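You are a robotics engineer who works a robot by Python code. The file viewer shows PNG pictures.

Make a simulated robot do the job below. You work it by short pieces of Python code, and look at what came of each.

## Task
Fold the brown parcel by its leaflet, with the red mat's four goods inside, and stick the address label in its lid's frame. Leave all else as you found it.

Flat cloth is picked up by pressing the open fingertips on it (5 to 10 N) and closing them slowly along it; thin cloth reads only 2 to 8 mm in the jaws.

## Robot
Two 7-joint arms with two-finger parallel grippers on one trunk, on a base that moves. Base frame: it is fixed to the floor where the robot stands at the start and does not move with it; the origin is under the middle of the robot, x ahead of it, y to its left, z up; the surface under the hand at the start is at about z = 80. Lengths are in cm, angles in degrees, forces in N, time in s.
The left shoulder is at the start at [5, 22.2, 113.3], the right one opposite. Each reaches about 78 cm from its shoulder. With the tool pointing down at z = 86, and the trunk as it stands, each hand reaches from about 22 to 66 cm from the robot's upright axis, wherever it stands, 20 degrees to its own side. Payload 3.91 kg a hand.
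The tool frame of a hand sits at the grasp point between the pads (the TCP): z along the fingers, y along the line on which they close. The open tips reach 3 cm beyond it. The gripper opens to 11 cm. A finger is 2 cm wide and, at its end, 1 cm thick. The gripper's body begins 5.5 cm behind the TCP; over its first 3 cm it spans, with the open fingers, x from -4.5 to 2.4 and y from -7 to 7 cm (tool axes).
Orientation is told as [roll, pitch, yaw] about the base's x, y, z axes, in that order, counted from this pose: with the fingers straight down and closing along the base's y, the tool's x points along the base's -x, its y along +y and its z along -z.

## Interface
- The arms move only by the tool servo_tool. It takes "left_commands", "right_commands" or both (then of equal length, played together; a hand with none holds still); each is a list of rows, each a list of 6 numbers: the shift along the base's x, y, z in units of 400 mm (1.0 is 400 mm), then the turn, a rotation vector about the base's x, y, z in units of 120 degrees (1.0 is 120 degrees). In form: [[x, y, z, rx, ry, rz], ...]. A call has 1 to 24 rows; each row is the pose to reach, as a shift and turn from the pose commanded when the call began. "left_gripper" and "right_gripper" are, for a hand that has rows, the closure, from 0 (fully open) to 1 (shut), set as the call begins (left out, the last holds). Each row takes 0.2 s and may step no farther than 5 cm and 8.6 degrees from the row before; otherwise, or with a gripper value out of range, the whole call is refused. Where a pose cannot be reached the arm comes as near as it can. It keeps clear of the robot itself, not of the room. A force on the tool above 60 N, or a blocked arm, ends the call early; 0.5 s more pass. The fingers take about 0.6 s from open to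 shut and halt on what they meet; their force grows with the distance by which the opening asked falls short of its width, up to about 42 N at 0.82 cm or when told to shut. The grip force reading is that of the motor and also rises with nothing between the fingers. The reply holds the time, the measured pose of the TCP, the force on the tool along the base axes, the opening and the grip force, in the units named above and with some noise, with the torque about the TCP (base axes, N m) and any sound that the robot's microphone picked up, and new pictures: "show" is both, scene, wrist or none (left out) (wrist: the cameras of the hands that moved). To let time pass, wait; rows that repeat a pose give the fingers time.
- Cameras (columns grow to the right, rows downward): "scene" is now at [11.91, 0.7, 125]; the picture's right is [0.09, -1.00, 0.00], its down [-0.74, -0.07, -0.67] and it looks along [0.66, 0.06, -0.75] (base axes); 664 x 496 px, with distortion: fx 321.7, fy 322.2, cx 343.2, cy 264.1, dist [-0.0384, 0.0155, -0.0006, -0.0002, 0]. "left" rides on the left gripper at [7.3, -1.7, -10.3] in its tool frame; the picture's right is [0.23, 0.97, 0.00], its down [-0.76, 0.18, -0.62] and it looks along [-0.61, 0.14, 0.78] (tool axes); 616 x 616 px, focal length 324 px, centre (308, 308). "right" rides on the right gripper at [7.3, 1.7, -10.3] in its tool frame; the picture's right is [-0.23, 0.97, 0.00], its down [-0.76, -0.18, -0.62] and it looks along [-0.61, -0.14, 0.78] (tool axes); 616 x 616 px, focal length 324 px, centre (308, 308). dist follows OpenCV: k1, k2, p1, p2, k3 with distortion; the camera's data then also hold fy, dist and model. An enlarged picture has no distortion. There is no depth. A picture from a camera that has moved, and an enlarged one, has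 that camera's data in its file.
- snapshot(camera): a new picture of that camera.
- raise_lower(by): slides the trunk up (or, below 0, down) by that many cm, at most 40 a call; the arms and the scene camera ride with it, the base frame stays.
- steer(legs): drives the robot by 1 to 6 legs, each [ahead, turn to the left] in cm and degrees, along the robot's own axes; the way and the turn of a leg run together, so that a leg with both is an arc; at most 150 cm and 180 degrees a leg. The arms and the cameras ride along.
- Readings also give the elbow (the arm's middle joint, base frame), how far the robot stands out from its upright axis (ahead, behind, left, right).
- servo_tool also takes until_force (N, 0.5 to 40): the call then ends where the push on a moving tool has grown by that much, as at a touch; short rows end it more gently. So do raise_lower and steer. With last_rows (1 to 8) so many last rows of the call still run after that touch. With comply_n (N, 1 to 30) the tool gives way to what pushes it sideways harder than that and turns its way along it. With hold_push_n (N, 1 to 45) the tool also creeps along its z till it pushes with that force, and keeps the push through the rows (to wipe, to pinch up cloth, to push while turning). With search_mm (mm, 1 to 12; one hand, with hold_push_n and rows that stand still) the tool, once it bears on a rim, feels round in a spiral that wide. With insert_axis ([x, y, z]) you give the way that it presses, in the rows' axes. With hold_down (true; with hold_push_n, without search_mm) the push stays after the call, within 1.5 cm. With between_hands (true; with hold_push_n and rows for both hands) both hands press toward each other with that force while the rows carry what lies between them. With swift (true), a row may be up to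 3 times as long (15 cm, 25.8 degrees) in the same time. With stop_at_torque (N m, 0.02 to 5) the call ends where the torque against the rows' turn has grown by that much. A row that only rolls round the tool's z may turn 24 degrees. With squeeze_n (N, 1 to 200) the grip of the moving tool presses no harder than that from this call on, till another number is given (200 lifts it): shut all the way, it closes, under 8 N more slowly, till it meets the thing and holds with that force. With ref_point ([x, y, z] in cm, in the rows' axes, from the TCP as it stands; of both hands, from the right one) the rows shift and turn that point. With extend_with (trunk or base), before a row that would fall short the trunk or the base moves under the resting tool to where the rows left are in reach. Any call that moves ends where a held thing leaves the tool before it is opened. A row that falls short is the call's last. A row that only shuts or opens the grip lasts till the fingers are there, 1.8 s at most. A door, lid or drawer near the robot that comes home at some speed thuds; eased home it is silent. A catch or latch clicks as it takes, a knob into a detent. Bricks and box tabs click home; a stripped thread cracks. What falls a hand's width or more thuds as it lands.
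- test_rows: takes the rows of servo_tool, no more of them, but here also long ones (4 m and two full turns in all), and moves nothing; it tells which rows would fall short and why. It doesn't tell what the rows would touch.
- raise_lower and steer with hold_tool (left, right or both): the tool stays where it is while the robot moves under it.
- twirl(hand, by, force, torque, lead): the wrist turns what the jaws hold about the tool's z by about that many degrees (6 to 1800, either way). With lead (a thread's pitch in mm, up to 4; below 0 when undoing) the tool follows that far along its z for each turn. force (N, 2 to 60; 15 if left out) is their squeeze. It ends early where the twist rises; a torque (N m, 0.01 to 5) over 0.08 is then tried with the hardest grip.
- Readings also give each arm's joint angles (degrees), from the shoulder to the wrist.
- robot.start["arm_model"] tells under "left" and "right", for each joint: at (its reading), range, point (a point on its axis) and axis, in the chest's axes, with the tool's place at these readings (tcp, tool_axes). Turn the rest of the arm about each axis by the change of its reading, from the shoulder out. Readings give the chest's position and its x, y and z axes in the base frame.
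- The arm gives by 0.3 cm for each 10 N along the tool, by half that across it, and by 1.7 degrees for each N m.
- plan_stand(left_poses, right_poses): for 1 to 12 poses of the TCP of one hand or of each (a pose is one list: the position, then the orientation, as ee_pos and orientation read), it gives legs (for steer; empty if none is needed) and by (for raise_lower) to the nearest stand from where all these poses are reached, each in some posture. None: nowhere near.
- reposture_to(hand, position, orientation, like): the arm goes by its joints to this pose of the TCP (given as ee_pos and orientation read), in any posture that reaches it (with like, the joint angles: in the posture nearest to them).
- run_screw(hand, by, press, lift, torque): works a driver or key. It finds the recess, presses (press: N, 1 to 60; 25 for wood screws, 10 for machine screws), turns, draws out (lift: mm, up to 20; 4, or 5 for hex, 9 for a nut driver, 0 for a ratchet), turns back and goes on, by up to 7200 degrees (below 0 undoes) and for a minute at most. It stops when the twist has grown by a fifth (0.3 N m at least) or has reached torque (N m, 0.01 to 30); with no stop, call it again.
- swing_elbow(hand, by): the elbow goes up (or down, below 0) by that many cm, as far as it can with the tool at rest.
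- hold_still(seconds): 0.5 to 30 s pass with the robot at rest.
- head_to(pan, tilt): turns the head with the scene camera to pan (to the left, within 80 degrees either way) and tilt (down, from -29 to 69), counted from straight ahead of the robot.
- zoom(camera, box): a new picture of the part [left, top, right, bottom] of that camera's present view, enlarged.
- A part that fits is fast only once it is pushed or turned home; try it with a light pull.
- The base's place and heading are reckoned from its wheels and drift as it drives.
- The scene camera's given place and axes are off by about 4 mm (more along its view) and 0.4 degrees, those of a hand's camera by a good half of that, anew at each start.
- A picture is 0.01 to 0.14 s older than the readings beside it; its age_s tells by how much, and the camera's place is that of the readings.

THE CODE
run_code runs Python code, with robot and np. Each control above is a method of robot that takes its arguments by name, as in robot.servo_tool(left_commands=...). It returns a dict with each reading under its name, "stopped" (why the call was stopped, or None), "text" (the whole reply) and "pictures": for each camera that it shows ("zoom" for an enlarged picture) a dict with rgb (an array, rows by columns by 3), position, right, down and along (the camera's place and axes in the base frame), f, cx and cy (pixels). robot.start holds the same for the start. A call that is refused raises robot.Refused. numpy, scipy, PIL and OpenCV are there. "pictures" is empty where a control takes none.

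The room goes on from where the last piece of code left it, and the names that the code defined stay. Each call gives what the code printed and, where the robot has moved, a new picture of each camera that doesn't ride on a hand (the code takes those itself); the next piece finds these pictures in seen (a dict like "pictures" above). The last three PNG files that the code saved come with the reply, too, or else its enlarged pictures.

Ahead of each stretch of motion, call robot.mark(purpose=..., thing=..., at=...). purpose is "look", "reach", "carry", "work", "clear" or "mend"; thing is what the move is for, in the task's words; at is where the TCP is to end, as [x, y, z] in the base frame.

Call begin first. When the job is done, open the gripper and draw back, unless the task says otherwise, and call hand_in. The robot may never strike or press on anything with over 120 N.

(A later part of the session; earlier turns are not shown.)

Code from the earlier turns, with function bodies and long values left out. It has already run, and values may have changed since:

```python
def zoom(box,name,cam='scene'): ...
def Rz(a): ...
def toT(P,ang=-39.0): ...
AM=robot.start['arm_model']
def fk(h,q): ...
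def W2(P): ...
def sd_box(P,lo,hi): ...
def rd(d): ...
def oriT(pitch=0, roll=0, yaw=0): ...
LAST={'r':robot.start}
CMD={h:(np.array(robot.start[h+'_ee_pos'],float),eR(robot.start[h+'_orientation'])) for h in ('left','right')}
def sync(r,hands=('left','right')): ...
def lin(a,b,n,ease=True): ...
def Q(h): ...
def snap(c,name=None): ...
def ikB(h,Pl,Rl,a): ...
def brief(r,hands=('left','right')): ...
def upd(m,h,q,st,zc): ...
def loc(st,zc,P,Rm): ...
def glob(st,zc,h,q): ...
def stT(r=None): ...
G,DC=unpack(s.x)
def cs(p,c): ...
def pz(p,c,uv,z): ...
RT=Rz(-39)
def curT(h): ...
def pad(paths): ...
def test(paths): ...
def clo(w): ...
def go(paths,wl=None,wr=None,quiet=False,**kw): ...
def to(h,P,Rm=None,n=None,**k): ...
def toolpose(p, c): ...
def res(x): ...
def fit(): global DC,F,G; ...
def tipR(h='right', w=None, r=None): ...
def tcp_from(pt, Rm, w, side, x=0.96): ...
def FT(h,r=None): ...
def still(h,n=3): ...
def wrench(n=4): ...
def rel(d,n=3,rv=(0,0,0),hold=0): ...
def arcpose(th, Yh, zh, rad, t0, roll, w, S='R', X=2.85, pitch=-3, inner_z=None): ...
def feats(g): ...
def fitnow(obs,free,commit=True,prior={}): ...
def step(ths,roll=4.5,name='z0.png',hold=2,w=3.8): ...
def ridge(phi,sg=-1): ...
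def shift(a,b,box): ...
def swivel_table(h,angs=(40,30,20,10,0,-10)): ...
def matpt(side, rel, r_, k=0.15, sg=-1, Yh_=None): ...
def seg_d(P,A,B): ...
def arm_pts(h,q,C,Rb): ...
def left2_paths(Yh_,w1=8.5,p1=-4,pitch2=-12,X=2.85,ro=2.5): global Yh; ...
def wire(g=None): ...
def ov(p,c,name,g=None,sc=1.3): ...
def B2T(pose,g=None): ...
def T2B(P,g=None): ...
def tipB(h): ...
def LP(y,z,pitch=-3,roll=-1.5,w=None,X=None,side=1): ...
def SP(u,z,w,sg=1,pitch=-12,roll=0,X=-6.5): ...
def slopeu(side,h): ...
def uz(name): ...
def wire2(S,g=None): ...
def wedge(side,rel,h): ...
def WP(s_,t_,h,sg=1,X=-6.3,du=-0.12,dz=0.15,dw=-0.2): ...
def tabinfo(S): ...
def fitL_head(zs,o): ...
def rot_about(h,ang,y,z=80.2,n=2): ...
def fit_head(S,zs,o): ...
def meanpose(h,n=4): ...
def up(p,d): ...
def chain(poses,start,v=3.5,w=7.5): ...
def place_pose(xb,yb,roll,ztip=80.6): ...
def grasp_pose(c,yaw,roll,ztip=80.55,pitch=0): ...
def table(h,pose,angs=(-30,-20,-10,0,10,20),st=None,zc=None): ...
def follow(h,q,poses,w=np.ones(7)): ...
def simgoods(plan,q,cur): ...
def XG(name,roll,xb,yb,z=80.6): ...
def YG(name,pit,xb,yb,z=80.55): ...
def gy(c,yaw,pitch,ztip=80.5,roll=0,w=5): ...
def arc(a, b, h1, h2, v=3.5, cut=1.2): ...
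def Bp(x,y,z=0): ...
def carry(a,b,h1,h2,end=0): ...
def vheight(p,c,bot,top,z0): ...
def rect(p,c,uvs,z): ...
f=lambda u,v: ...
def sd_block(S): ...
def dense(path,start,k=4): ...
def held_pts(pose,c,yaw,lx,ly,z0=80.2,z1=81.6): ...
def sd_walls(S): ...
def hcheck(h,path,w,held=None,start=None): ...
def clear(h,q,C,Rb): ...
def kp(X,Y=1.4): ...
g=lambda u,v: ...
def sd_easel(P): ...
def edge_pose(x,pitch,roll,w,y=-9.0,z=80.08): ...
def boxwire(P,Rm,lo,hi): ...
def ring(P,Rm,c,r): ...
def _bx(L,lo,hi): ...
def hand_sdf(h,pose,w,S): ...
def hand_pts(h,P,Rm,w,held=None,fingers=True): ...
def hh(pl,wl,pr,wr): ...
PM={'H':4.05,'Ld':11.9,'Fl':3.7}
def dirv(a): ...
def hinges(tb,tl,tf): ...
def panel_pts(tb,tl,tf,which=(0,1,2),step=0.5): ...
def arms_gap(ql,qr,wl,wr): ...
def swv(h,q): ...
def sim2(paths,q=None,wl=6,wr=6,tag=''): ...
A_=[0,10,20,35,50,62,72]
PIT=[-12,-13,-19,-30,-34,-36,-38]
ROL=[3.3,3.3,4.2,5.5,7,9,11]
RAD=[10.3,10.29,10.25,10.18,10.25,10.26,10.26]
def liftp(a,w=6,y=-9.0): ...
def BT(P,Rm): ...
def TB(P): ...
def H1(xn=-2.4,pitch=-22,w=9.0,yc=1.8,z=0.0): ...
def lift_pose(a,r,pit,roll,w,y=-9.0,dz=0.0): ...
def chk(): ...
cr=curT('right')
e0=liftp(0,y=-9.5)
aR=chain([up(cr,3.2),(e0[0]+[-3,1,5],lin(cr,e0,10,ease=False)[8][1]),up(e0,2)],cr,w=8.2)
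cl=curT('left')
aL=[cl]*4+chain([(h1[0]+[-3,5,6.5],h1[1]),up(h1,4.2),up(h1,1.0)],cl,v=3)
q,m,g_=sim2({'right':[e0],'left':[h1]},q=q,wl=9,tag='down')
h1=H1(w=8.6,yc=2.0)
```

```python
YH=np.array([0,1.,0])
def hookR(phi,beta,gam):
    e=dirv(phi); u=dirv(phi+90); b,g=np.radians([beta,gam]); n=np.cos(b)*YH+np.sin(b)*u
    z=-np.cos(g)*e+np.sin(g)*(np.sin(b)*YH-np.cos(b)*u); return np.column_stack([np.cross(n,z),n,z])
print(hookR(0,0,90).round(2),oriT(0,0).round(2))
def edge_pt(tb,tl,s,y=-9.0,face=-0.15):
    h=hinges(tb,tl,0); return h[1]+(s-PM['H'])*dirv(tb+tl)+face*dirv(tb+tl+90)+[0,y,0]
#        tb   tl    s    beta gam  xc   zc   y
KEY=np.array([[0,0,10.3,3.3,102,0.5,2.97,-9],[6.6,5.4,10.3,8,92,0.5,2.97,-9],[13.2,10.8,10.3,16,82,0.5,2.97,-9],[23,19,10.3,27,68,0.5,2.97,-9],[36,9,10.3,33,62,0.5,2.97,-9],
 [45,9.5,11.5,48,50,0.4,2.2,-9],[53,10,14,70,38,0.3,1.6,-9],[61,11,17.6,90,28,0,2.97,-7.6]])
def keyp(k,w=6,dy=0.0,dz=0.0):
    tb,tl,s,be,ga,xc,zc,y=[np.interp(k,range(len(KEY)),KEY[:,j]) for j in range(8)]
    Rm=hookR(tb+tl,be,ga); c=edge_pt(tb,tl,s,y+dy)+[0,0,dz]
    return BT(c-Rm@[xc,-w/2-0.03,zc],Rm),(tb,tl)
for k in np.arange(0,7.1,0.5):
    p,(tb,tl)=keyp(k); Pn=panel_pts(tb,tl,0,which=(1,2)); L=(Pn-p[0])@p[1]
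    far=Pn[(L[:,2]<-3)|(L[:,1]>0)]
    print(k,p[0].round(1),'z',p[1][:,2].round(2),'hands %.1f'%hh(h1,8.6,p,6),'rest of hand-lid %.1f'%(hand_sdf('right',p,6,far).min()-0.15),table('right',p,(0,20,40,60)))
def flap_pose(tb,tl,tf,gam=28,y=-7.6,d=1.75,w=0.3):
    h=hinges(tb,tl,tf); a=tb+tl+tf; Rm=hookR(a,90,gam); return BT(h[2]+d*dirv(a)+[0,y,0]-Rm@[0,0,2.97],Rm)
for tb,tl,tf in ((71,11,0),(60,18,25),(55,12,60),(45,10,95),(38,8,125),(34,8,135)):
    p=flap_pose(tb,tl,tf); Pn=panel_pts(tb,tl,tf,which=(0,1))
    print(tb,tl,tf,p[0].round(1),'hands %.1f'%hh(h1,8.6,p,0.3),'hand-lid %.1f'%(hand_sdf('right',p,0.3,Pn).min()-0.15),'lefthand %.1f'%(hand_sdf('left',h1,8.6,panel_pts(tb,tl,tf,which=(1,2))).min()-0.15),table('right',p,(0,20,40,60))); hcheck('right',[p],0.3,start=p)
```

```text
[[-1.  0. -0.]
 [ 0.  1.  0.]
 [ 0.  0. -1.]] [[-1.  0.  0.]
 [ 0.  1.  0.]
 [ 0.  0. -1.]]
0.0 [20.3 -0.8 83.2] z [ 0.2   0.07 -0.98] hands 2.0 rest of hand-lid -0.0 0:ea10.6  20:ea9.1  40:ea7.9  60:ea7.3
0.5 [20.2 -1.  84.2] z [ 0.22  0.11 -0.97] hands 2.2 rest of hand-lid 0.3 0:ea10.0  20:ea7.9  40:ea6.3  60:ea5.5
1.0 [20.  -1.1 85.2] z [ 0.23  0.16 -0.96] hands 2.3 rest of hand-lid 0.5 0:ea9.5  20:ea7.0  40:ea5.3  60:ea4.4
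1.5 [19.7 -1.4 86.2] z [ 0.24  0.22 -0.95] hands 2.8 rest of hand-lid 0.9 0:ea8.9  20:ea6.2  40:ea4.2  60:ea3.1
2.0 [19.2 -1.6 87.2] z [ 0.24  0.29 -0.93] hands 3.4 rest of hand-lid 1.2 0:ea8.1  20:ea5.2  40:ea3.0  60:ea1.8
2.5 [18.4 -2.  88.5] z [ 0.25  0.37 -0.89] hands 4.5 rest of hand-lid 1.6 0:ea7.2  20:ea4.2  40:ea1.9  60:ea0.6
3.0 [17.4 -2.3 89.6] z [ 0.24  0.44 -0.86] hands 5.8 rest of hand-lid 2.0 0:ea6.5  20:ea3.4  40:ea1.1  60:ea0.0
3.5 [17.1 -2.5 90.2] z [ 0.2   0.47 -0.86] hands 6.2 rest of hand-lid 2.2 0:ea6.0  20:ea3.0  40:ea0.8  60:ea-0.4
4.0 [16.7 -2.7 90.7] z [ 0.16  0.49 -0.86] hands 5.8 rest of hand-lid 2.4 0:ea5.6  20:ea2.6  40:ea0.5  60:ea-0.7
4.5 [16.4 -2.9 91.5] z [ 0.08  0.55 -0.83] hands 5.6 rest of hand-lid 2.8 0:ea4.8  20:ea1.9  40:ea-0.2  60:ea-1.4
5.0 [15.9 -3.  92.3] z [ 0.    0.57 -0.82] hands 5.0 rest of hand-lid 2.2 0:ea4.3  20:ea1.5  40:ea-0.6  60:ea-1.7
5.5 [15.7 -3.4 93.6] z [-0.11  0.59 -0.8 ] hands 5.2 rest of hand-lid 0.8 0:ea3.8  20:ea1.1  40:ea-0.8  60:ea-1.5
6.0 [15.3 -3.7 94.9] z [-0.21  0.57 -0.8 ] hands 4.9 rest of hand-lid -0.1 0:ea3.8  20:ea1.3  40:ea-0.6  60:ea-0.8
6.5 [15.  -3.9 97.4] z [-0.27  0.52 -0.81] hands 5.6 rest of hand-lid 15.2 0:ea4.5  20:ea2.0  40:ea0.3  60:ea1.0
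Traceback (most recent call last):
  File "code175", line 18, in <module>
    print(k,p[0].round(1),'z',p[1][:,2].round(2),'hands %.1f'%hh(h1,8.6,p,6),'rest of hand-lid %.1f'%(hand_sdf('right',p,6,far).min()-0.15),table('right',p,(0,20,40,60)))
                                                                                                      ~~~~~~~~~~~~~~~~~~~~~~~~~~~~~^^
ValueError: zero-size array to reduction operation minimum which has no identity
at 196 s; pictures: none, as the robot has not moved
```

```python
KEY=np.array([[0,0,10.3,3.3,102,0.5,2.97,-9],[6.6,5.4,10.3,8,93,0.5,2.97,-9],[13.2,10.8,10.3,15,84,0.5,2.97,-9],[23,19,10.3,25,72,0.5,2.97,-9],[36,9,10.3,30,68,0.5,2.97,-9],
 [49,9.5,11.6,42,52,0.4,2.3,-9],[61,10,14.2,62,36,0.3,1.7,-9],[72,11,17.6,90,26,0,2.97,-7.6]])
for k in np.arange(2,7.1,0.5):
    p,(tb,tl)=keyp(k); Pn=panel_pts(tb,tl,0,which=(1,2)); L=(Pn-p[0])@p[1]
    far=Pn[(L[:,2]<-3)|(L[:,1]>0)]
    print(k,p[0].round(1),'z',p[1][:,2].round(2),'hands %.1f'%hh(h1,8.6,p,6),'rest-lid %.1f'%(hand_sdf('right',p,6,far).min()-0.15 if len(far) else 9),'all %.2f'%(hand_sdf('right',p,6,panel_pts(tb,tl,0,(1,2),0.1)).min()),table('right',p,(0,20,40,60)))
def flap_pose(tb,tl,tf,gam=26,y=-7.6,d=1.7,w=0.3):
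    h=hinges(tb,tl,tf); a=tb+tl+tf; Rm=hookR(a,90,gam); return BT(h[2]+d*dirv(a)+[0,y,0]-Rm@[0,0,2.97],Rm)
for tb,tl,tf in ((74,11,0),(62,18,25),(55,12,60),(45,10,95),(38,8,125),(34,8,135)):
    p=flap_pose(tb,tl,tf); Pn=panel_pts(tb,tl,tf,which=(0,1))
    print(tb,tl,tf,p[0].round(1),'hands %.1f'%hh(h1,8.6,p,0.3),'hand-lid %.1f'%(hand_sdf('right',p,0.3,Pn).min()-0.15),'lefthand %.1f'%(hand_sdf('left',h1,8.6,panel_pts(tb,tl,tf,which=(1,2))).min()-0.15),table('right',p,(0,20,40,60))); hcheck('right',[p],0.3,start=p)
```

```text
2.0 [19.1 -1.6 87.1] z [ 0.28  0.28 -0.92] hands 2.8 rest-lid 1.1 all 0.01 0:ea8.3  20:ea5.3  40:ea3.1  60:ea1.8
2.5 [18.3 -1.9 88.4] z [ 0.3   0.36 -0.88] hands 3.7 rest-lid 1.5 all 0.02 0:ea7.5  20:ea4.4  40:ea2.1  60:ea0.8
3.0 [17.2 -2.3 89.5] z [ 0.32  0.43 -0.85] hands 5.0 rest-lid 1.8 all 0.03 0:ea6.9  20:ea3.7  40:ea1.5  60:ea0.3
3.5 [16.9 -2.4 90.1] z [ 0.29  0.46 -0.84] hands 5.5 rest-lid 2.0 all 0.04 0:ea6.5  20:ea3.4  40:ea1.2  60:ea-0.1
4.0 [16.5 -2.6 90.6] z [ 0.27  0.48 -0.83] hands 5.3 rest-lid 2.2 all 0.04 0:ea6.1  20:ea3.1  40:ea0.8  60:ea-0.3
4.5 [15.9 -2.7 91.7] z [ 0.2   0.52 -0.83] hands 5.2 rest-lid 2.4 all 0.06 0:ea5.6  20:ea2.6  40:ea0.4  60:ea-0.6
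5.0 [15.1 -2.8 92.7] z [ 0.14  0.54 -0.83] hands 4.5 rest-lid 2.7 all 0.07 0:ea5.4  20:ea2.4  40:ea0.3  60:ea-0.6
5.5 [14.4 -3.1 94.3] z [ 0.04  0.55 -0.83] hands 4.4 rest-lid 1.1 all 0.09 0:ea5.1  20:ea2.1  40:ea0.0  60:ea-0.8
6.0 [13.3 -3.4 95.7] z [-0.04  0.52 -0.85] hands 3.5 rest-lid -0.3 all -0.25 0:ea5.5  20:ea2.4  40:ea0.3  60:ea-0.5
6.5 [12.1 -3.9 98.1] z [-0.11  0.49 -0.86] hands 3.5 rest-lid 10.5 all -0.49 0:ea5.8  20:ea2.7  40:ea0.7  60:ea0.9
7.0 [ 10.7  -4.3 100.5] z [-0.14  0.43 -0.89] hands 5.1 rest-lid 9.0 all 0.12 0:--  20:ea3.6  40:ea1.7  60:ea2.2
74 11 0 [ 12.8  -4.1 100.3] hands 7.2 hand-lid 1.1 lefthand 2.5 0:--  20:ea3.4  40:ea1.4  60:ea2.1
right hand: block 9.0 walls 9.0
62 18 25 [13.1 -4.1 99.7] hands 7.5 hand-lid 1.1 lefthand 3.2 0:ea7.6  20:ea4.2  40:ea2.4  60:ea2.1
right hand: block 9.0 walls 9.0
55 12 60 [14.6 -4.  97.9] hands 6.7 hand-lid 1.1 lefthand 3.4 0:ea8.1  20:ea5.2  40:ea3.3  60:ea2.7
right hand: block 9.0 walls 9.0
45 10 95 [16.2 -3.9 95. ] hands 4.7 hand-lid 1.0 lefthand 3.8 0:ea7.5  20:ea5.1  40:ea3.2  60:ea2.1
right hand: block 9.0 walls 8.3
38 8 125 [17.4 -3.8 91.9] hands 3.7 hand-lid 0.3 lefthand 3.9 0:ea5.9  20:ea3.9  40:ea2.0  60:ea0.7
right hand: block 8.5 walls 3.0
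34 8 135 [18.1 -3.7 90.6] hands 4.0 hand-lid 0.1 lefthand 4.0 0:ea5.3  20:ea3.2  40:ea1.3  60:ea0.1
right hand: block 7.4 walls 1.6
at 196 s; pictures: none, as the robot has not moved
```

```python
KEY=np.array([[0,0,10.3,3.3,102,0.5,2.97,-9],[6.6,5.4,10.3,8,93,0.5,2.97,-9],[13.2,10.8,10.3,15,84,0.5,2.97,-9],[23,19,10.3,25,72,0.5,2.97,-9],[36,9,10.3,30,68,0.5,2.97,-9],
 [49,9.5,12.2,44,52,0.4,2.3,-9],[62,10,15.6,70,35,0.2,1.9,-9],[72,11,17.6,90,26,0,2.97,-7.6]])
for k in np.arange(4.5,7.1,0.25):
    p,(tb,tl)=keyp(k); Pn=panel_pts(tb,tl,0,(1,2),0.2); L=(Pn-p[0])@p[1]; far=Pn[(L[:,2]<-4)]
    print(k,'body-lid %.1f'%(hand_sdf('right',p,6,far).min()-0.15 if len(far) else 9),'all %.2f'%(hand_sdf('right',p,6,Pn).min()),end=' | ')
print()
st,zc=stT(); e0=keyp(0,dy=-0.5)[0]
FOLD=np.array([(74,11,0),(62,18,25),(55,12,60),(45,10,95),(39,8,123)])
def foldp(k): return flap_pose(*[np.interp(k,range(len(FOLD)),FOLD[:,j]) for j in range(3)])
ql=ikB('left',*loc(st,zc,*h1),6)
for sw in (0,10,20):
    qr=ikB('right',*loc(st,zc,*up(e0,2)),sw); q={'left':ql,'right':qr}; print('swivel',sw,qr.round())
    q,m,g_=sim2({'right':[e0]+[keyp(k)[0] for k in np.arange(0,7.01,0.25)]},q=q,wl=8.6,tag=' lift')
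    q,m,g_=sim2({'right':[foldp(k) for k in np.arange(0,4.01,0.25)]},q=q,wl=8.6,wr=0.3,tag=' fold')
```

```text
4.5 body-lid 9.0 all 0.06 | 4.75 body-lid 9.0 all 0.07 | 5.0 body-lid 9.0 all 0.07 | 5.25 body-lid 9.0 all 0.09 | 5.5 body-lid 9.0 all 0.10 | 5.75 body-lid 9.0 all -0.33 | 6.0 body-lid 9.0 all -0.56 | 6.25 body-lid 9.0 all -0.46 | 6.5 body-lid 9.0 all -0.24 | 6.75 body-lid 9.0 all -0.06 | 7.0 body-lid 9.0 all 0.12 | 
swivel 0 [ 52. -12. -10.  37.  -2. -77.  25.]
 lift {} gap 2.0  {'right': (6, 0)} {'r': ([46, 4, -15, 81, 45, -115, -48], 'sw13')}
 fold {} gap 3.7  {'right': (6, 3)} {'r': ([12, 8, -23, 89, -8, -17, -65], 'sw15')}
swivel 10 [ 53.  -9. -19.  37.   7. -77.  28.]
 lift {'reasel': 2.3} gap 2.0  {'right': (6, 5)} {'r': ([47, 9, -22, 81, 54, -110, -43], 'sw22')}
 fold {} gap 3.7  {'right': (6, 8)} {'r': ([13, 11, -27, 89, -15, -17, -55], 'sw19')}
swivel 20 [ 54.  -6. -28.  37.  15. -77.  31.]
 lift {'reasel': 1.0} gap 2.0  {'right': (6, 10)} {'r': ([50, 14, -30, 81, 61, -105, -40], 'sw31')}
 fold {'reasel': 2.0} gap 3.7  {'right': (6, 12)} {'r': ([15, 14, -31, 89, -22, -18, -44], 'sw24')}
at 196 s; pictures: none, as the robot has not moved
```

```python
cr=curT('right'); hov=up(e0,2.0)
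aR=chain([up(cr,3.3),(e0[0]+[-2.5,1,4.5],lin(cr,e0,10,ease=False)[8][1]),hov],cr,w=8.2); print(len(aR))
cl=curT('left'); aL=[cl]*5+chain([(h1[0]+[-3.5,5,6.5],h1[1]),up(h1,4.2),up(h1,1.2)],cl,v=3.2); print(len(aL))
q,m,g_=sim2({'right':aR,'left':aL},wl=8.6,wr=7,tag='approach'); hcheck('left',aL+[h1],8.6); hcheck('right',aR[:2],9.7); hcheck('right',aR[1:],6,start=aR[0])
test({'right':aR,'left':aL})
for a in (74,60,40,20,12,0):
    qq=ikB('right',*loc(st,zc,*hov),a); print(a,glob(st,zc,'right',qq)[2].round(1))
```

```text
13
14
approach {'lhandle': 0.5, 'lblock': 2.5} gap 1.3  {'right': (2, 9), 'left': (8, 3)} {'r': ([67, 3, -80, 37, 63, -66, 45], 'sw74'), 'l': ([23, -6, -28, 84, -2, -86, 20], 'sw6')}
left hand: block 1.9 walls 0.5
right hand: block 2.2 walls 3.7
right hand: block 4.6 walls 2.0
every row is in reach
74 [ -4.  -21.8 110.9]
60 [ -4.8 -21.4 109.4]
40 [ -6.1 -20.3 107.5]
20 [ -7.6 -18.5 106.3]
12 [ -8.1 -17.7 106. ]
0 [ -8.9 -16.4 105.9]
at 196 s; pictures: scene
```

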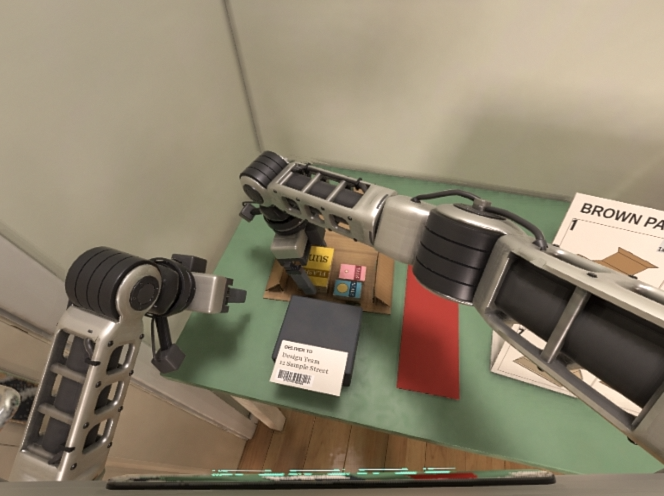

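```python
aL2=[cl]*5+aL[5:]
q,m,g_=sim2({'right':aR[:1]},wl=6.2,wr=9.7); q,m,g_=sim2({'right':aR[1:],'left':aL2},q=q,wl=8.6,wr=6)
if g_>1.5:
    robot.mark(purpose='reach',thing="parcel's lid edge (right hand) and floor (left hand), step 4",at=list(W2(e0[0])))
    r=go({'right':aR[:1]},quiet=True)
    r=go({'right':aR[1:],'left':aL2},wl=8.6,wr=6)
    print(swv('right',Q('right')),swv('left',Q('left')))
    R9=snap('right','r9.png'); L9=snap('left','l9.png')
```

```text
{} gap 6.4  {'right': (2, 9)} {'r': ([63, -14, -76, 46, 51, -100, 156], 'sw60')}
 {'lhandle': 0.5, 'lblock': 2.5} gap 1.3  {'right': (2, 12), 'left': (8, 3)} {'r': ([67, 3, -80, 37, 63, -66, 45], 'sw74'), 'l': ([23, -6, -28, 84, -2, -86, 20], 'sw6')}
at 196 s; pictures: none, as the robot has not moved
```

```python
P_=pad({'right':aR[1:],'left':aL2})
print([round(hh(P_['left'][i],8.6,P_['right'][i],6),1) for i in range(len(P_['left']))])
hov=(e0[0]+[0.3,-0.9,2.0],e0[1])
aR=chain([up(cr,3.3),(e0[0]+[-2,-0.3,4.5],lin(cr,e0,10,ease=False)[8][1]),hov],cr,w=8.2)
q,m,g_=sim2({'right':aR[:1]},wl=6.2,wr=9.7); q,m,g_=sim2({'right':aR[1:],'left':aL2},q=q,wl=8.6,wr=6)
```

```text
[np.float64(8.2), np.float64(10.1), np.float64(10.5), np.float64(11.1), np.float64(12.0), np.float64(10.2), np.float64(8.3), np.float64(6.3), np.float64(4.6), np.float64(3.4), np.float64(3.1), np.float64(2.8), np.float64(1.3), np.float64(2.4)]
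 {} gap 6.4  {'right': (2, 9)} {'r': ([63, -14, -76, 46, 51, -100, 156], 'sw60')}
 {'lhandle': 0.5, 'lblock': 2.5} gap 1.9  {'right': (2, 12), 'left': (8, 3)} {'r': ([67, 5, -80, 38, 63, -66, 45], 'sw74'), 'l': ([23, -6, -28, 84, -2, -86, 20], 'sw6')}
at 196 s; pictures: none, as the robot has not moved
```

```python
robot.mark(purpose='reach',thing="parcel's lid edge (right hand) and floor (left hand), step 4",at=list(W2(e0[0])))
r=go({'right':aR[:1]},quiet=True)
r=go({'right':aR[1:],'left':aL2},wl=8.6,wr=6)
print(swv('right',Q('right')),swv('left',Q('left')))
R9=snap('right','r9.png'); L9=snap('left','l9.png')
```

```text
right T [20.55 -2.25 85.26] o [3.3, -11.8, -35.7] F [-0.4  0.   0.1] w 6.03 g 0.1 q [67.0, 5.0, -80.0, 39.0, 63.0, -67.0, 45.0] elb [ -4. -23. 111.]
left T [ 6.99  6.27 84.64] o [0.1, -22.0, -35.0] F [ 0.7 -0.1 -0.5] w 8.58 g 0.0 q [23.0, -6.0, -28.0, 84.0, -2.0, -87.0, 20.0] elb [-27.  14.  96.]
stopped None t 199.3 []
74.68326861636893 6.016833569888079
at 199 s; pictures: scene, r9.png, l9.png
```

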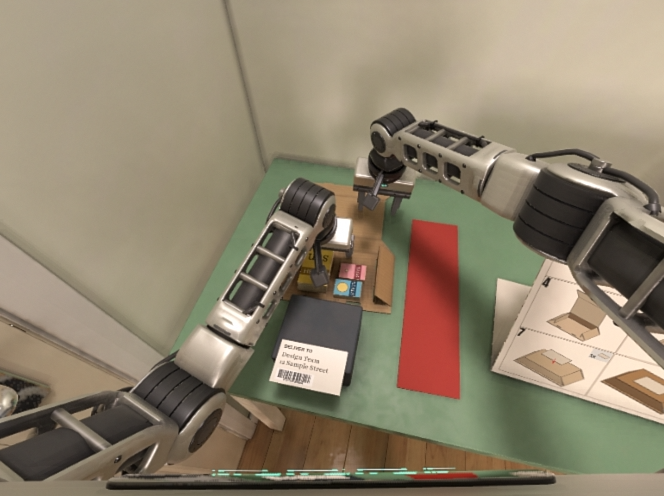

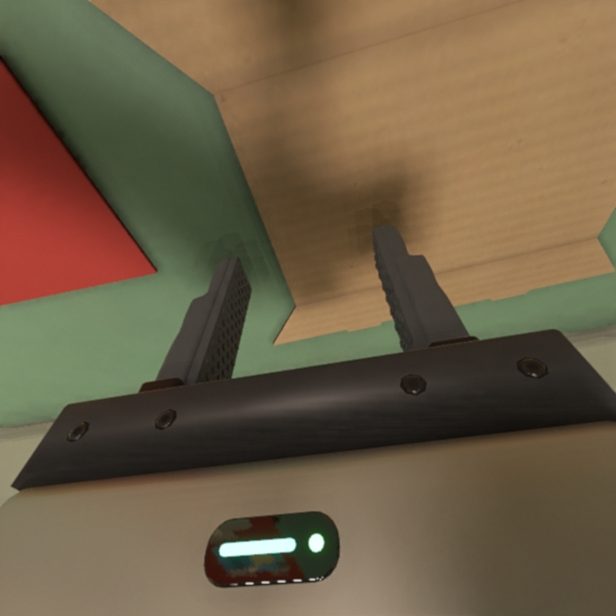

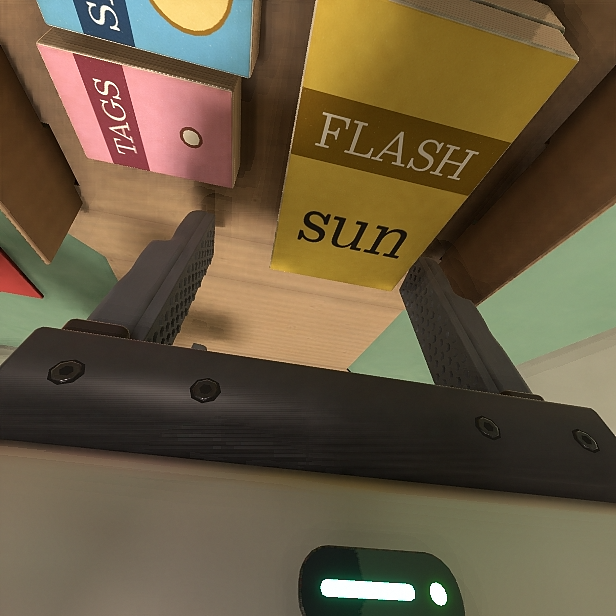

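```python
z1=zoom((170,60,340,360),'z1.png','right')
print('lid edge',[TB(pz(R9,'r',uv,80.33)).round(2).tolist() for uv in [(216,95),(296,306),(274,344),(599,238)]])
print('FLASH',[TB(pz(L9,'l',uv,83.13)).round(2).tolist() for uv in [(271,268),(396,291),(579,58)]],'TAGS',[TB(pz(L9,'l',uv,81.63)).round(2).tolist() for uv in [(87,157),(233,187)]])
print('back corners',[TB(pz(L9,'l',uv,80.33)).round(2).tolist() for uv in [(84,207),(441,252)]])
print(tipB('left'),tipB('right'))
z2=zoom((40,150,240,350),'z2.png','left')
```

```text
lid edge [[4.18, -8.98, -0.01], [16.18, -9.08, -0.01], [19.71, -11.63, -0.01], [16.24, 9.09, -0.01]]
FLASH [[-1.51, 0.07, 2.79], [-1.57, 5.63, 2.79], [-10.55, 5.38, 2.79]] TAGS [[-3.87, -6.87, 1.29], [-3.97, -1.81, 1.29]]
back corners [[0.34, -9.01, -0.01], [-1.62, 8.14, -0.01]]
{'left': [[-2.36, 6.2, 81.53], [-0.57, 6.19, 82.25]], 'right': [[-2.35, -2.49, 81.52], [-0.57, -2.49, 82.24]]} {'left': [[10.03, -4.36, 82.33], [11.91, -4.38, 82.73]], 'right': [[10.02, -10.48, 81.99], [11.9, -10.5, 82.38]]}
at 199 s; pictures: z1.png, z2.png
```

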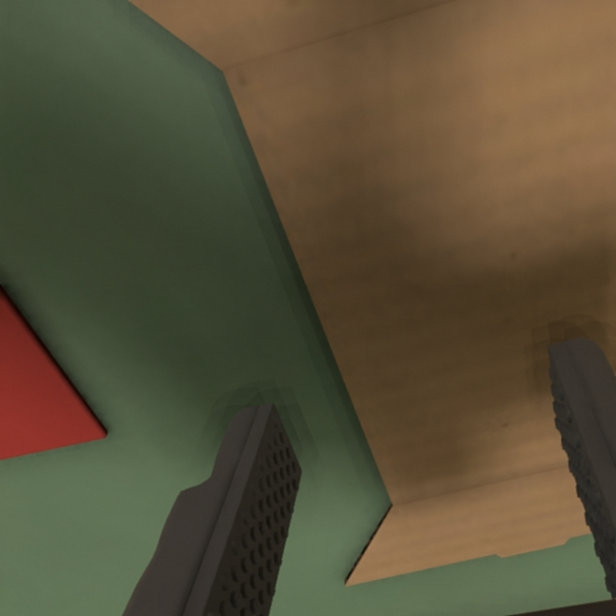

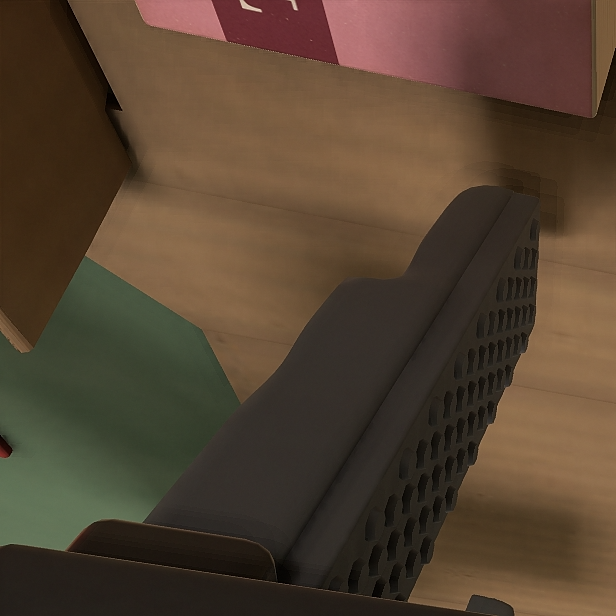

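```python
st,zc=stT(); E0=glob(st,zc,'right',Q('right'))[2]; print(E0,toT(LAST['r']['right_elbow']))
zs={a:glob(st,zc,'right',ikB('right',*loc(st,zc,*curT('right')),a))[2][2] for a in (0,10,15,20,30)}; print(zs)
robot.mark(purpose='reach',thing="parcel's lid edge (right hand) and floor (left hand), step 4",at=list(W2(e0[0])))
r=robot.swing_elbow(hand='right',by=round(float(zs[15]-E0[2]),2)); LAST['r']=r; brief(r,('right',)); print(swv('right',Q('right')))
```

```text
[ -3.68982046 -22.68791474 110.66393272] [ -3.64576893 -22.78125038 111.01      ]
{0: np.float64(105.11227214323077), 10: np.float64(105.22721509198456), 15: np.float64(105.3701735586378), 20: np.float64(105.5688195201958), 30: np.float64(106.12672196574464)}
right T [20.62 -2.18 85.38] o [3.5, -11.6, -35.7] F [-0.1  0.6  0.2] w 6.03 g 0.0 q [54.0, -4.0, -33.0, 38.0, 21.0, -77.0, 32.0] elb [ -7. -20. 106.]
stopped None t 200.8 []
25.343584503847204
at 201 s; pictures: scene
```

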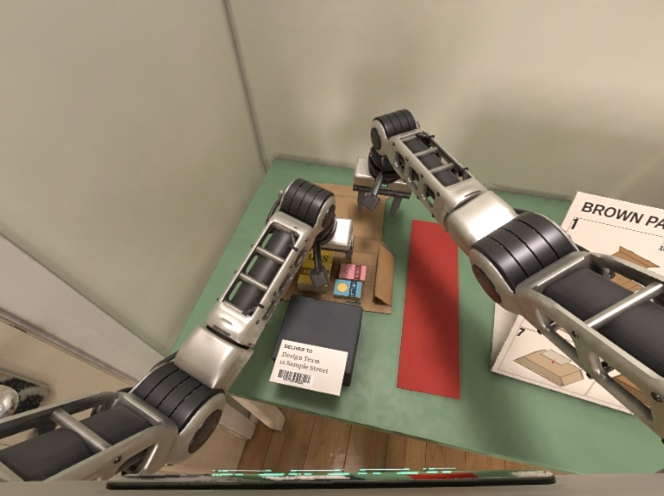

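```python
KEY=np.array([[0,0,10.3,3.3,102,0.5,2.97,-9.03],[6.6,5.4,10.3,8,93,0.5,2.97,-9.03],[13.2,10.8,10.3,15,84,0.5,2.97,-9.03],[23,19,10.3,23,73,0.5,2.97,-9.03],[36,9,10.3,25,69,0.5,2.97,-9.03],
 [50,9.5,12.0,38,45,0.4,2.4,-9.03],[63,10,15.4,62,28,0.2,1.9,-9.03],[73,11,17.6,90,22,0,2.97,-7.6]])
def flap_pose(tb,tl,tf,gam=22,y=-7.6,d=1.6,w=0.3):
    h=hinges(tb,tl,tf); a=tb+tl+tf; Rm=hookR(a,90,gam); return BT(h[2]+d*dirv(a)+[0,y,0]-Rm@[0,0,2.97],Rm)
PM.update(H=4.15,Ld=11.98,Fl=3.6)
e0=keyp(0,dy=-0.5)[0]
q,m,g_=sim2({'right':[e0],'left':[h1]},wl=8.6,tag='down')
for k0,k1 in ((0,3),(3,4),(4,5),(5,6),(6,7)):
    q,m,g_=sim2({'right':[keyp(k)[0] for k in np.arange(k0,k1+.01,0.25)]},q=q,wl=8.6,tag=' lift%d'%k1)
q,m,g_=sim2({'right':[foldp(k) for k in np.arange(0,4.01,0.25)]},q=q,wl=8.6,wr=0.3,tag=' fold')
for k in np.arange(4.5,7.1,0.25):
    p,(tb,tl)=keyp(k); Pn=panel_pts(tb,tl,0,(1,2),0.2); print(k,'%.2f'%(hand_sdf('right',p,6,Pn).min()),end=' | ')
print(e0[0],[(e0[0]+e0[1]@[x,y,2.97]).round(2) for x in (.96,-.96) for y in (-3,3)])
```

```text
down {'lblock': 1.4} gap 2.1  {'right': (8, 17), 'left': (8, 3)} {'r': ([55, -6, -33, 33, 20, -72, 32], 'sw25'), 'l': ([22, -6, -28, 83, -2, -85, 20], 'sw5')}
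 lift3 {} gap 2.0  {'right': (8, 16)} {'r': ([36, 8, -29, 77, 29, -75, 24], 'sw24')}
 lift4 {} gap 4.5  {'right': (8, 23)} {'r': ([37, 9, -28, 80, 32, -77, 22], 'sw24')}
 lift5 {'reasel': 2.4} gap 4.6  {'right': (8, 24)} {'r': ([44, 10, -29, 74, 45, -89, 7], 'sw27')}
 lift6 {'reasel': 2.0} gap 3.8  {'right': (6, 16)} {'r': ([50, 13, -31, 74, 56, -99, -15], 'sw31')}
 lift7 {'reasel': 2.1} gap 3.6  {'right': (6, 9)} {'r': ([53, 16, -35, 82, 62, -106, -37], 'sw36')}
 fold {'reasel': 2.4} gap 3.3  {'right': (6, 12)} {'r': ([18, 17, -38, 90, -35, -26, -26], 'sw30')}
4.5 0.07 | 4.75 0.08 | 5.0 0.09 | 5.25 0.10 | 5.5 0.10 | 5.75 -0.44 | 6.0 -0.72 | 6.25 -0.59 | 6.5 -0.38 | 6.75 -0.10 | 7.0 0.12 | [20.30751654 -1.34658997 83.19848366] [array([20.18, -4.18, 79.93]), array([19.76,  1.8 , 80.27]), array([22.06, -4.07, 80.32]), array([21.64,  1.91, 80.67])]
at 201 s; pictures: none, as the robot has not moved
```

```python
KEY[0,3]=3.8; e0=keyp(0,dy=-0.45)[0]
low=min((e0[0]+e0[1]@[x,-3,2.97])[2] for x in (.96,-.96)); e1=up(e0,80.35-low)
r=go({'left':to('left',*up(h1,0.08),n=2),'right':to('right',*e1,n=3)})
robot.mark(purpose='work',thing="hold the parcel's floor down, step 4",at=list(W2(h1[0])))
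r=robot.servo_tool(left_commands=rel([-0.35,0,-0.1],3,hold=4),hold_push_n=30,hold_down=True); sync(r,('left',)); brief(r,('left',)); print(FT('left'),tipB('left'))
r=go({'right':to('right',*up(e1,-0.45),n=4)},until_force=1.5); print(tipB('right'),FT('right'))
```

```text
left T [ 6.97  6.42 83.43] o [0.1, -22.1, -35.0] F [-0.1 -0.1 -0.1] w 8.58 g 0.0 q [22.0, -6.0, -28.0, 83.0, -2.0, -84.0, 20.0] elb [-27.  14.  95.]
right T [20.52 -1.18 83.54] o [4.0, -12.1, -35.7] F [-0.7  1.5  0.5] w 6.03 g 0.0 q [54.0, -6.0, -33.0, 34.0, 20.0, -73.0, 32.0] elb [ -7. -19. 106.]
stopped None t 201.7 []
left T [ 7.12  6.33 83.46] o [0.0, -22.6, -34.9] F [-12.4   0.5  27.8] w 8.57 g 0.1 q [22.0, -6.0, -28.0, 82.0, -2.0, -83.0, 20.0] elb [-27.  14.  96.]
stopped None t 203.3 []
(array([-10.12,   1.97,  26.91]), array([ 0.012,  0.319, -0.01 ])) {'left': [[-2.19, 6.25, 80.35], [-0.43, 6.24, 81.09]], 'right': [[-2.18, -2.43, 80.35], [-0.41, -2.43, 81.09]]}
right T [20.26 -1.3  83.4 ] o [3.8, -11.9, -35.7] F [-0.2 -0.   1.4] w 6.0 g 0.1 q [55.0, -6.0, -33.0, 31.0, 20.0, -72.0, 32.0] elb [ -7. -18. 107.]
stopped stopped in row 4 (right hand): the force on the tool changed by as much as was asked; the commanded pose now lies on the row's line, as far along as the tool got t 205.5 ["stopped in row 4 (right hand): the force on the tool changed by as much as was asked; the commanded pose now lies on the row's line, as far along as the tool got"]
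{'left': [[9.8, -3.38, 80.5], [11.68, -3.41, 80.9]], 'right': [[9.81, -9.47, 80.1], [11.69, -9.49, 80.5]]} (array([-0.22, -0.05,  1.4 ]), array([-0.027,  0.017,  0.01 ]))
at 205 s; pictures: scene
```

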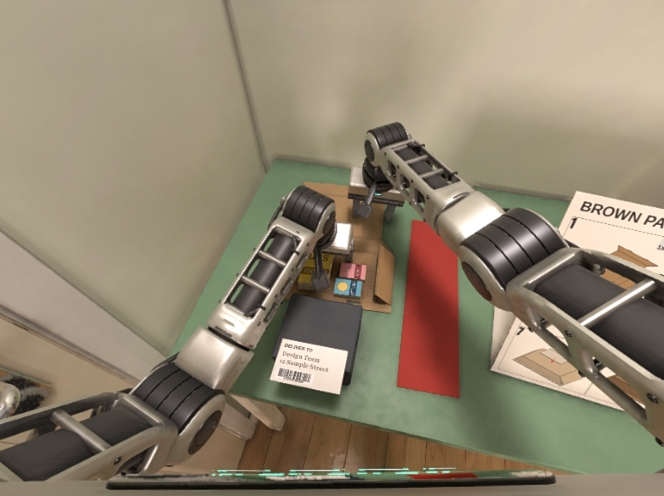

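```python
r=robot.servo_tool(left_commands=rel([-0.55,0,-0.2],2,hold=3),hold_push_n=30,hold_down=True); sync(r,('left',)); print(FT('left'),tipB('left'))
robot.mark(purpose='work',thing="raise the parcel's back wall and lid, step 4",at=list(W2(keyp(7)[0][0])))
dY=Rz(G['yaw'])@[0,1.0,0]
r=robot.servo_tool(right_commands=rel(dY*0.85+[0,0,0.02],3,hold=2)); LAST['r']=r
print(tipB('right'),FT('right'),FT('left'),tipB('left'))
z1=zoom((170,60,340,360),'z1.png','right')
```

```text
(array([-2.9 ,  1.59, 29.86]), array([ 0.06 , -0.042, -0.02 ])) {'left': [[-2.14, 6.24, 80.35], [-0.39, 6.23, 81.12]], 'right': [[-2.18, -2.43, 80.35], [-0.42, -2.44, 81.12]]}
{'left': [[9.99, -3.02, 80.42], [11.87, -3.04, 80.82]], 'right': [[9.99, -9.19, 80.08], [11.86, -9.23, 80.48]]} (array([ 0.72, -6.24,  0.23]), array([-0.187, -0.023, -0.01 ])) (array([-2.83,  2.07, 31.2 ]), array([ 0.066, -0.05 , -0.03 ])) {'left': [[-2.16, 6.23, 80.34], [-0.41, 6.23, 81.11]], 'right': [[-2.17, -2.44, 80.35], [-0.42, -2.44, 81.12]]}
at 208 s; pictures: scene, z1.png
```

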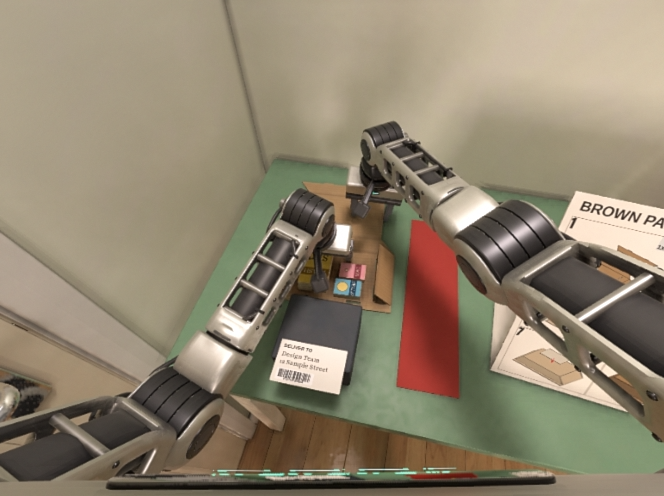

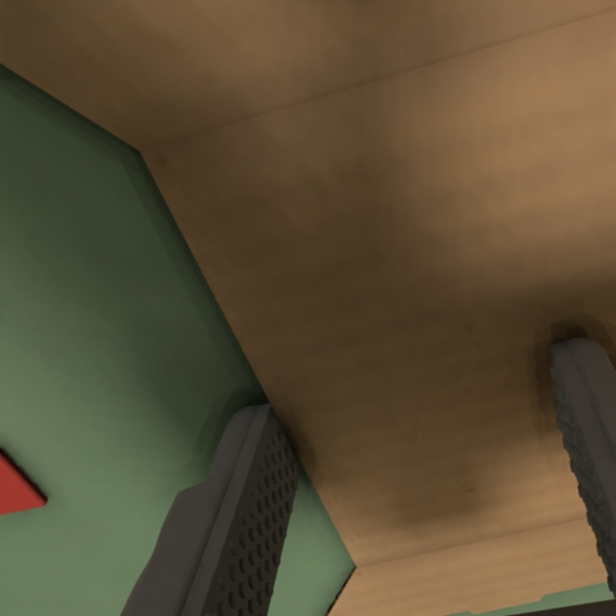

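```python
pts=[TB(pz(z1,'r',uv,80.33)).round(2) for uv in [(139,150),(355,567)]]; print(pts)
CMD['right']=(CMD['right'][0]+RT@(dY*0.85+[0,0,0.02]),CMD['right'][1])
dx=float(np.clip(np.mean([pts[0][0]-4.18,pts[1][0]-16.18]),-0.1,0.3)); print('box slid',dx)
G['x0']+=dx*np.cos(np.radians(G['yaw'])); G['y0']+=dx*np.sin(np.radians(G['yaw']))
c0=curT('right'); k0=keyp(0)[0]; dB=(c0[0]-k0[0])@Rz(G['yaw']); print('offset',dB.round(2))
KEY[:5,2]=10.3+round(float(dB[0]),2)
def kp2(k,dy): return keyp(k,dy=dy,dz=float(dB[2])*max(0,1-k/2))[0]
pre=float(dB[1])+0.27
a=[kp2(0,pre)]+[kp2(k,pre) for k in (0.15,0.4,0.7,1.0,1.33,1.66,2.0)]
r=go({'right':a+[a[-1]]}); print(FT('right'),FT('left'),tipB('right'))
R9=snap('right','r9.png')
```

```text
[array([ 4.24, -9.09, -0.01]), array([ 1.622e+01, -9.120e+00, -1.000e-02])]
box slid 0.04999999999999982
offset [-0.09  0.43  0.2 ]
right T [19.11 -0.89 86.91] o [14.4, -18.1, -33.4] F [-0.5 -0.9  0.2] w 6.01 g 0.0 q [45.0, 2.0, -30.0, 58.0, 25.0, -75.0, 29.0] elb [ -9. -23. 102.]
stopped None t 209.8 []
(array([-0.53, -0.94,  0.2 ]), array([-0.033,  0.025,  0.   ])) (array([-2.02,  1.71, 31.3 ]), array([ 0.047, -0.026,  0.16 ])) {'left': [[8.61, -2.46, 84.6], [10.42, -2.4, 85.2]], 'right': [[9.23, -8.35, 83.16], [11.06, -8.3, 83.75]]}
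at 210 s; pictures: scene, r9.png
```

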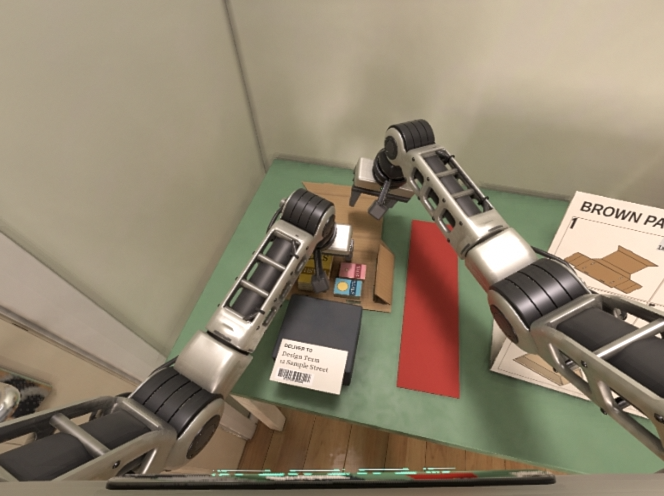

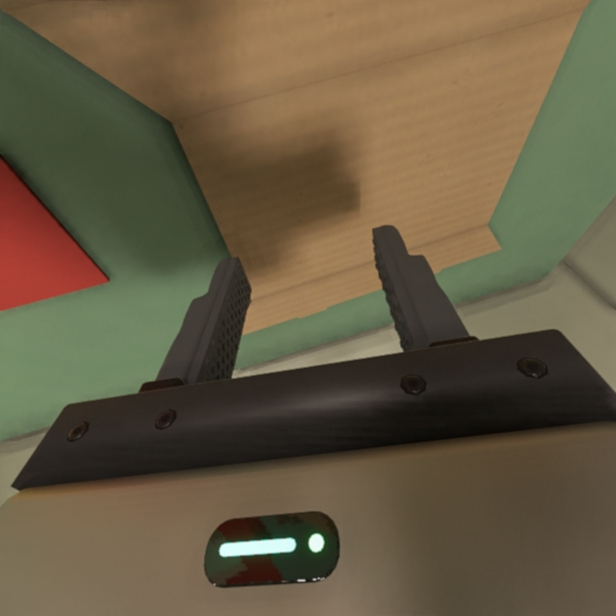

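```python
z1=zoom((140,90,530,360),'z1.png','right')
print([TB(pz(R9,'r',uv,80.33)).round(2).tolist() for uv in [(173,122),(489,226),(501,249),(586,9)]])
def stand(d,t=0):
    st,zc=stT(); a=np.radians(st[2]+t/2); return (st[0]+d*np.cos(a),st[1]+d*np.sin(a),st[2]+t)
def Dof(h,p,st,zc): P,Rm=loc(st,zc,*p); return np.linalg.norm(P-Rm[:,2]*19-np.array(AM[h]['point'][1]))
zc=stT()[1]
for d,dz in ((0,0),(4,0),(4,-5),(0,-10),(5,0)):
    s_=stand(d); print('drive',d,'dz',dz,'D:',{(x,w):round(Dof('right',edge_pose(x,-2,np.degrees(0.38/w),w),s_,zc+dz),1) for x in (9.5,10.5,11.5,12.5) for w in (7,)})
    print('   left',table('left',h1,(0,10,20,30),s_,zc+dz))
    for k in (5,6,7): print('   right key',k,table('right',keyp(k)[0],(0,10,20,30),s_,zc+dz),[None if q is None else int(q[5]) for q in [ikB('right',*loc(s_,zc+dz,*keyp(k)[0]),a) for a in (0,10,20,30)]])
```

```text
[[4.31, -9.05, -0.01], [16.31, 9.16, -0.01], [19.71, 11.61, -0.01], [4.14, 9.0, -0.01]]
drive 0 dz 0 D: {(9.5, 7): np.float64(60.4), (10.5, 7): np.float64(61.2), (11.5, 7): np.float64(62.1), (12.5, 7): np.float64(63.0)}
   left 0:bl1.4(trunk)  10:bl1.4  20:bl1.4  30:bl1.4
   right key 5 0:ea6.7  10:ea5.0  20:ea3.5  30:ea2.3 [-97, -94, -90, -86]
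   right key 6 0:ea6.9  10:ea5.3  20:ea3.8  30:ea2.5 [-111, -108, -104, -99]
   right key 7 0:--  10:--  20:ea4.4  30:ea3.3 [None, None, -113, -108]
drive 4 dz 0 D: {(9.5, 7): np.float64(56.7), (10.5, 7): np.float64(57.6), (11.5, 7): np.float64(58.4), (12.5, 7): np.float64(59.3)}
   left 0:bl1.4(trunk)  10:bl1.4  20:bl1.4  30:ha0.8
   right key 5 0:ea5.8  10:ea3.7  20:ea1.9  30:ea0.4 [-101, -98, -94, -90]
   right key 6 0:--  10:ea3.1  20:ea1.7  30:ea0.4 [None, -112, -108, -102]
   right key 7 0:--  10:--  20:--  30:ea0.8 [None, None, None, -111]
drive 4 dz -5 D: {(9.5, 7): np.float64(55.2), (10.5, 7): np.float64(56.0), (11.5, 7): np.float64(56.9), (12.5, 7): np.float64(57.8)}
   left 0:bl1.4(trunk)  10:bl1.4  20:bl1.4  30:ha1.0
   right key 5 0:ea3.5  10:ea1.0  20:ea-0.6  30:ea-1.4 [-109, -105, -101, -96]
   right key 6 0:--  10:--  20:ea-1.2  30:ea-1.8 [None, None, -113, -108]
   right key 7 0:--  10:--  20:--  30:ea-2.1 [None, None, None, -113]
drive 0 dz -10 D: {(9.5, 7): np.float64(57.8), (10.5, 7): np.float64(58.7), (11.5, 7): np.float64(59.6), (12.5, 7): np.float64(60.5)}
   left 0:bl-0.6(trunk)  10:bl1.4  20:bl1.4  30:bl1.4
   right key 5 0:ea3.6  10:ea1.2  20:ea-0.4  30:ea-1.0 [-110, -107, -103, -98]
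   right key 6 0:--  10:--  20:ea-0.5  30:ea-0.9 [None, None, -113, -109]
   right key 7 0:--  10:--  20:--  30:-- [None, None, None, None]
drive 5 dz 0 D: {(9.5, 7): np.float64(55.8), (10.5, 7): np.float64(56.7), (11.5, 7): np.float64(57.5), (12.5, 7): np.float64(58.4)}
   left 0:bl1.4(trunk)  10:bl1.4  20:bl1.4  30:ha0.7
   right key 5 0:ea5.4  10:ea3.2  20:ea1.5  30:ea-0.1 [-102, -99, -95, -90]
   right key 6 0:--  10:ea2.5  20:ea1.1  30:ea-0.1 [None, -113, -108, -103]
   right key 7 0:--  10:--  20:--  30:ea0.1 [None, None, None, -111]
at 210 s; pictures: z1.png
```

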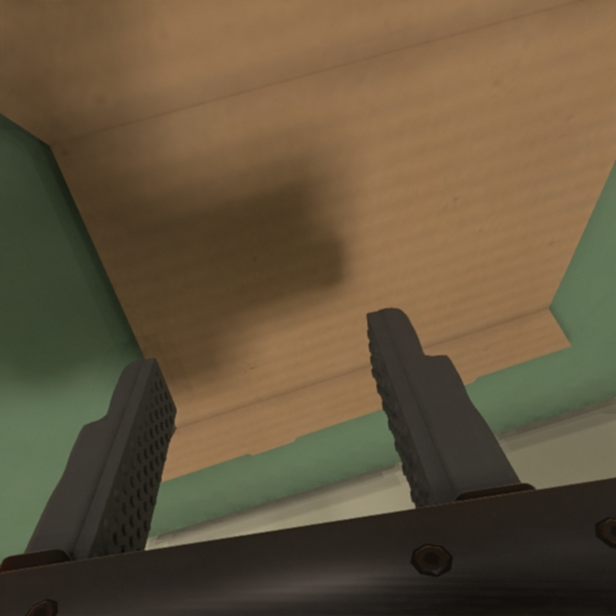

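```python
G['x0']+=0.08
KEY=np.array([[0,0,9.2,4.4,98.5,0.8,2.97,-9.05],[1.75,1.25,9.2,11,92,0.8,2.97,-9.05],[4,3,9.2,18,85,0.75,2.97,-9.05],[7,5,9.2,23,79,0.7,2.97,-9.05],[14,10,9.2,24,73,0.7,2.97,-9.05],[23,17,9.2,25,69,0.7,2.97,-9.05],[36,8.5,9.2,26,68,0.7,2.97,-9.05],
 [50,9.5,12.0,38,45,0.4,2.4,-9.05],[63,10,15.4,62,28,0.2,1.9,-9.05],[73,11,17.6,90,22,0,2.97,-7.6]])
WR=5.0; st,zc=stT()
for k in range(0,7):
    p=keyp(k,WR,dy=0.0)[0]; print(k,p[0].round(1),p[1][:,2].round(2),'D %.1f'%Dof('right',p,st,zc),'hands %.1f'%hh(h1,8.6,p,WR),table('right',p,(0,10,20,25)))
e0=keyp(0,WR,dy=-0.4)[0]; low=min((e0[0]+e0[1]@[x,-WR/2,2.97])[2] for x in (.96,-.96)); e1=up(e0,80.35-low)
a=chain([(e1[0]+[0,-0.2,1.0],e1[1]),e1],curT('right'),v=2)
q,m,g_=sim2({'right':a},wl=8.6,wr=WR,tag='down')
for k0,k1 in ((0,3),(3,6),(6,9)):
    q,m,g_=sim2({'right':[keyp(k,WR)[0] for k in np.arange(k0,k1+.01,0.25)]},q=q,wl=8.6,wr=WR,tag=' lift%d'%k1)
```

```text
0 [19.8 -1.5 83.3] [ 0.14  0.09 -0.99] D 58.0 hands 2.5 0:ea10.4  10:ea9.7  20:ea9.0  25:ea8.8
1 [20.  -1.8 83.9] [ 0.07  0.2  -0.98] D 58.1 hands 4.2 0:ea9.2  10:ea8.6  20:ea8.1  25:ea7.9
2 [20.1 -2.2 84.6] [ 0.01  0.31 -0.95] D 58.2 hands 6.1 0:ea7.6  10:ea7.1  20:ea6.6  25:ea6.4
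3 [19.9 -2.5 85.3] [-0.03  0.38 -0.92] D 58.0 hands 7.4 0:ea6.5  10:ea5.9  20:ea5.4  25:ea5.1
4 [19.1 -2.6 86.9] [ 0.06  0.39 -0.92] D 55.2 hands 6.7 0:ea6.2  10:ea5.0  20:ea3.9  25:ea3.4
5 [17.3 -2.7 88.6] [ 0.24  0.41 -0.88] D 50.1 hands 5.6 0:ea6.5  10:ea4.9  20:ea3.5  25:ea2.8
6 [16.3 -2.8 89.7] [ 0.29  0.43 -0.86] D 48.1 hands 4.9 0:ea6.7  10:ea5.1  20:ea3.6  25:ea3.0
down {} gap 2.8  {'right': (2, 17)} {'r': ([57, -6, -32, 29, 23, -74, 30], 'sw24')}
 lift3 {} gap 2.7  {'right': (2, 16)} {'r': ([58, -2, -20, 26, 38, -76, 11], 'sw17')}
 lift6 {} gap 5.1  {'right': (2, 21)} {'r': ([35, 7, -24, 78, 31, -78, 18], 'sw20')}
 lift9 {'reasel': 2.4} gap 4.7  {'right': (6, 8)} {'r': ([52, 13, -32, 79, 59, -107, -40], 'sw32')}
at 210 s; pictures: none, as the robot has not moved
```

```python
KEY[:7,2]=9.0; KEY[1:4,4]+=1.0
e0=keyp(0,WR,dy=-0.35)[0]; low=min((e0[0]+e0[1]@[x,-WR/2,2.97])[2] for x in (.96,-.96)); e1=up(e0,80.3-low)
a=chain([(e1[0]+[0,-0.2,1.0],e1[1]),e1],curT('right'),v=2)
robot.mark(purpose='mend',thing="lid's edge, taken anew after it slipped off",at=list(W2(e0[0])))
r=go({'right':a},wr=WR)
r=go({'right':to('right',*up(e1,-0.33),n=2)},until_force=1.5,quiet=True); print(r['stopped'],tipB('right'),FT('right'),FT('left'))
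```

```text
right T [19.73 -1.97 83.55] o [4.4, -8.8, -35.4] F [ 0.1 -0.4  0. ] w 5.02 g 0.1 q [55.0, -6.0, -32.0, 32.0, 22.0, -75.0, 30.0] elb [ -7. -18. 107.]
stopped None t 210.8 []
stopped in row 2 (right hand): the force on the tool changed by as much as was asked; the commanded pose now lies on the row's line, as far along as the tool got {'left': [[8.88, -4.27, 80.46], [10.77, -4.29, 80.75]], 'right': [[8.89, -9.37, 80.07], [10.79, -9.39, 80.37]]} (array([-0.02,  0.5 ,  0.8 ]), array([-0.019,  0.023, -0.03 ])) (array([-2.69,  1.42, 31.9 ]), array([ 0.093, -0.067,  0.16 ]))
at 212 s; pictures: scene
```

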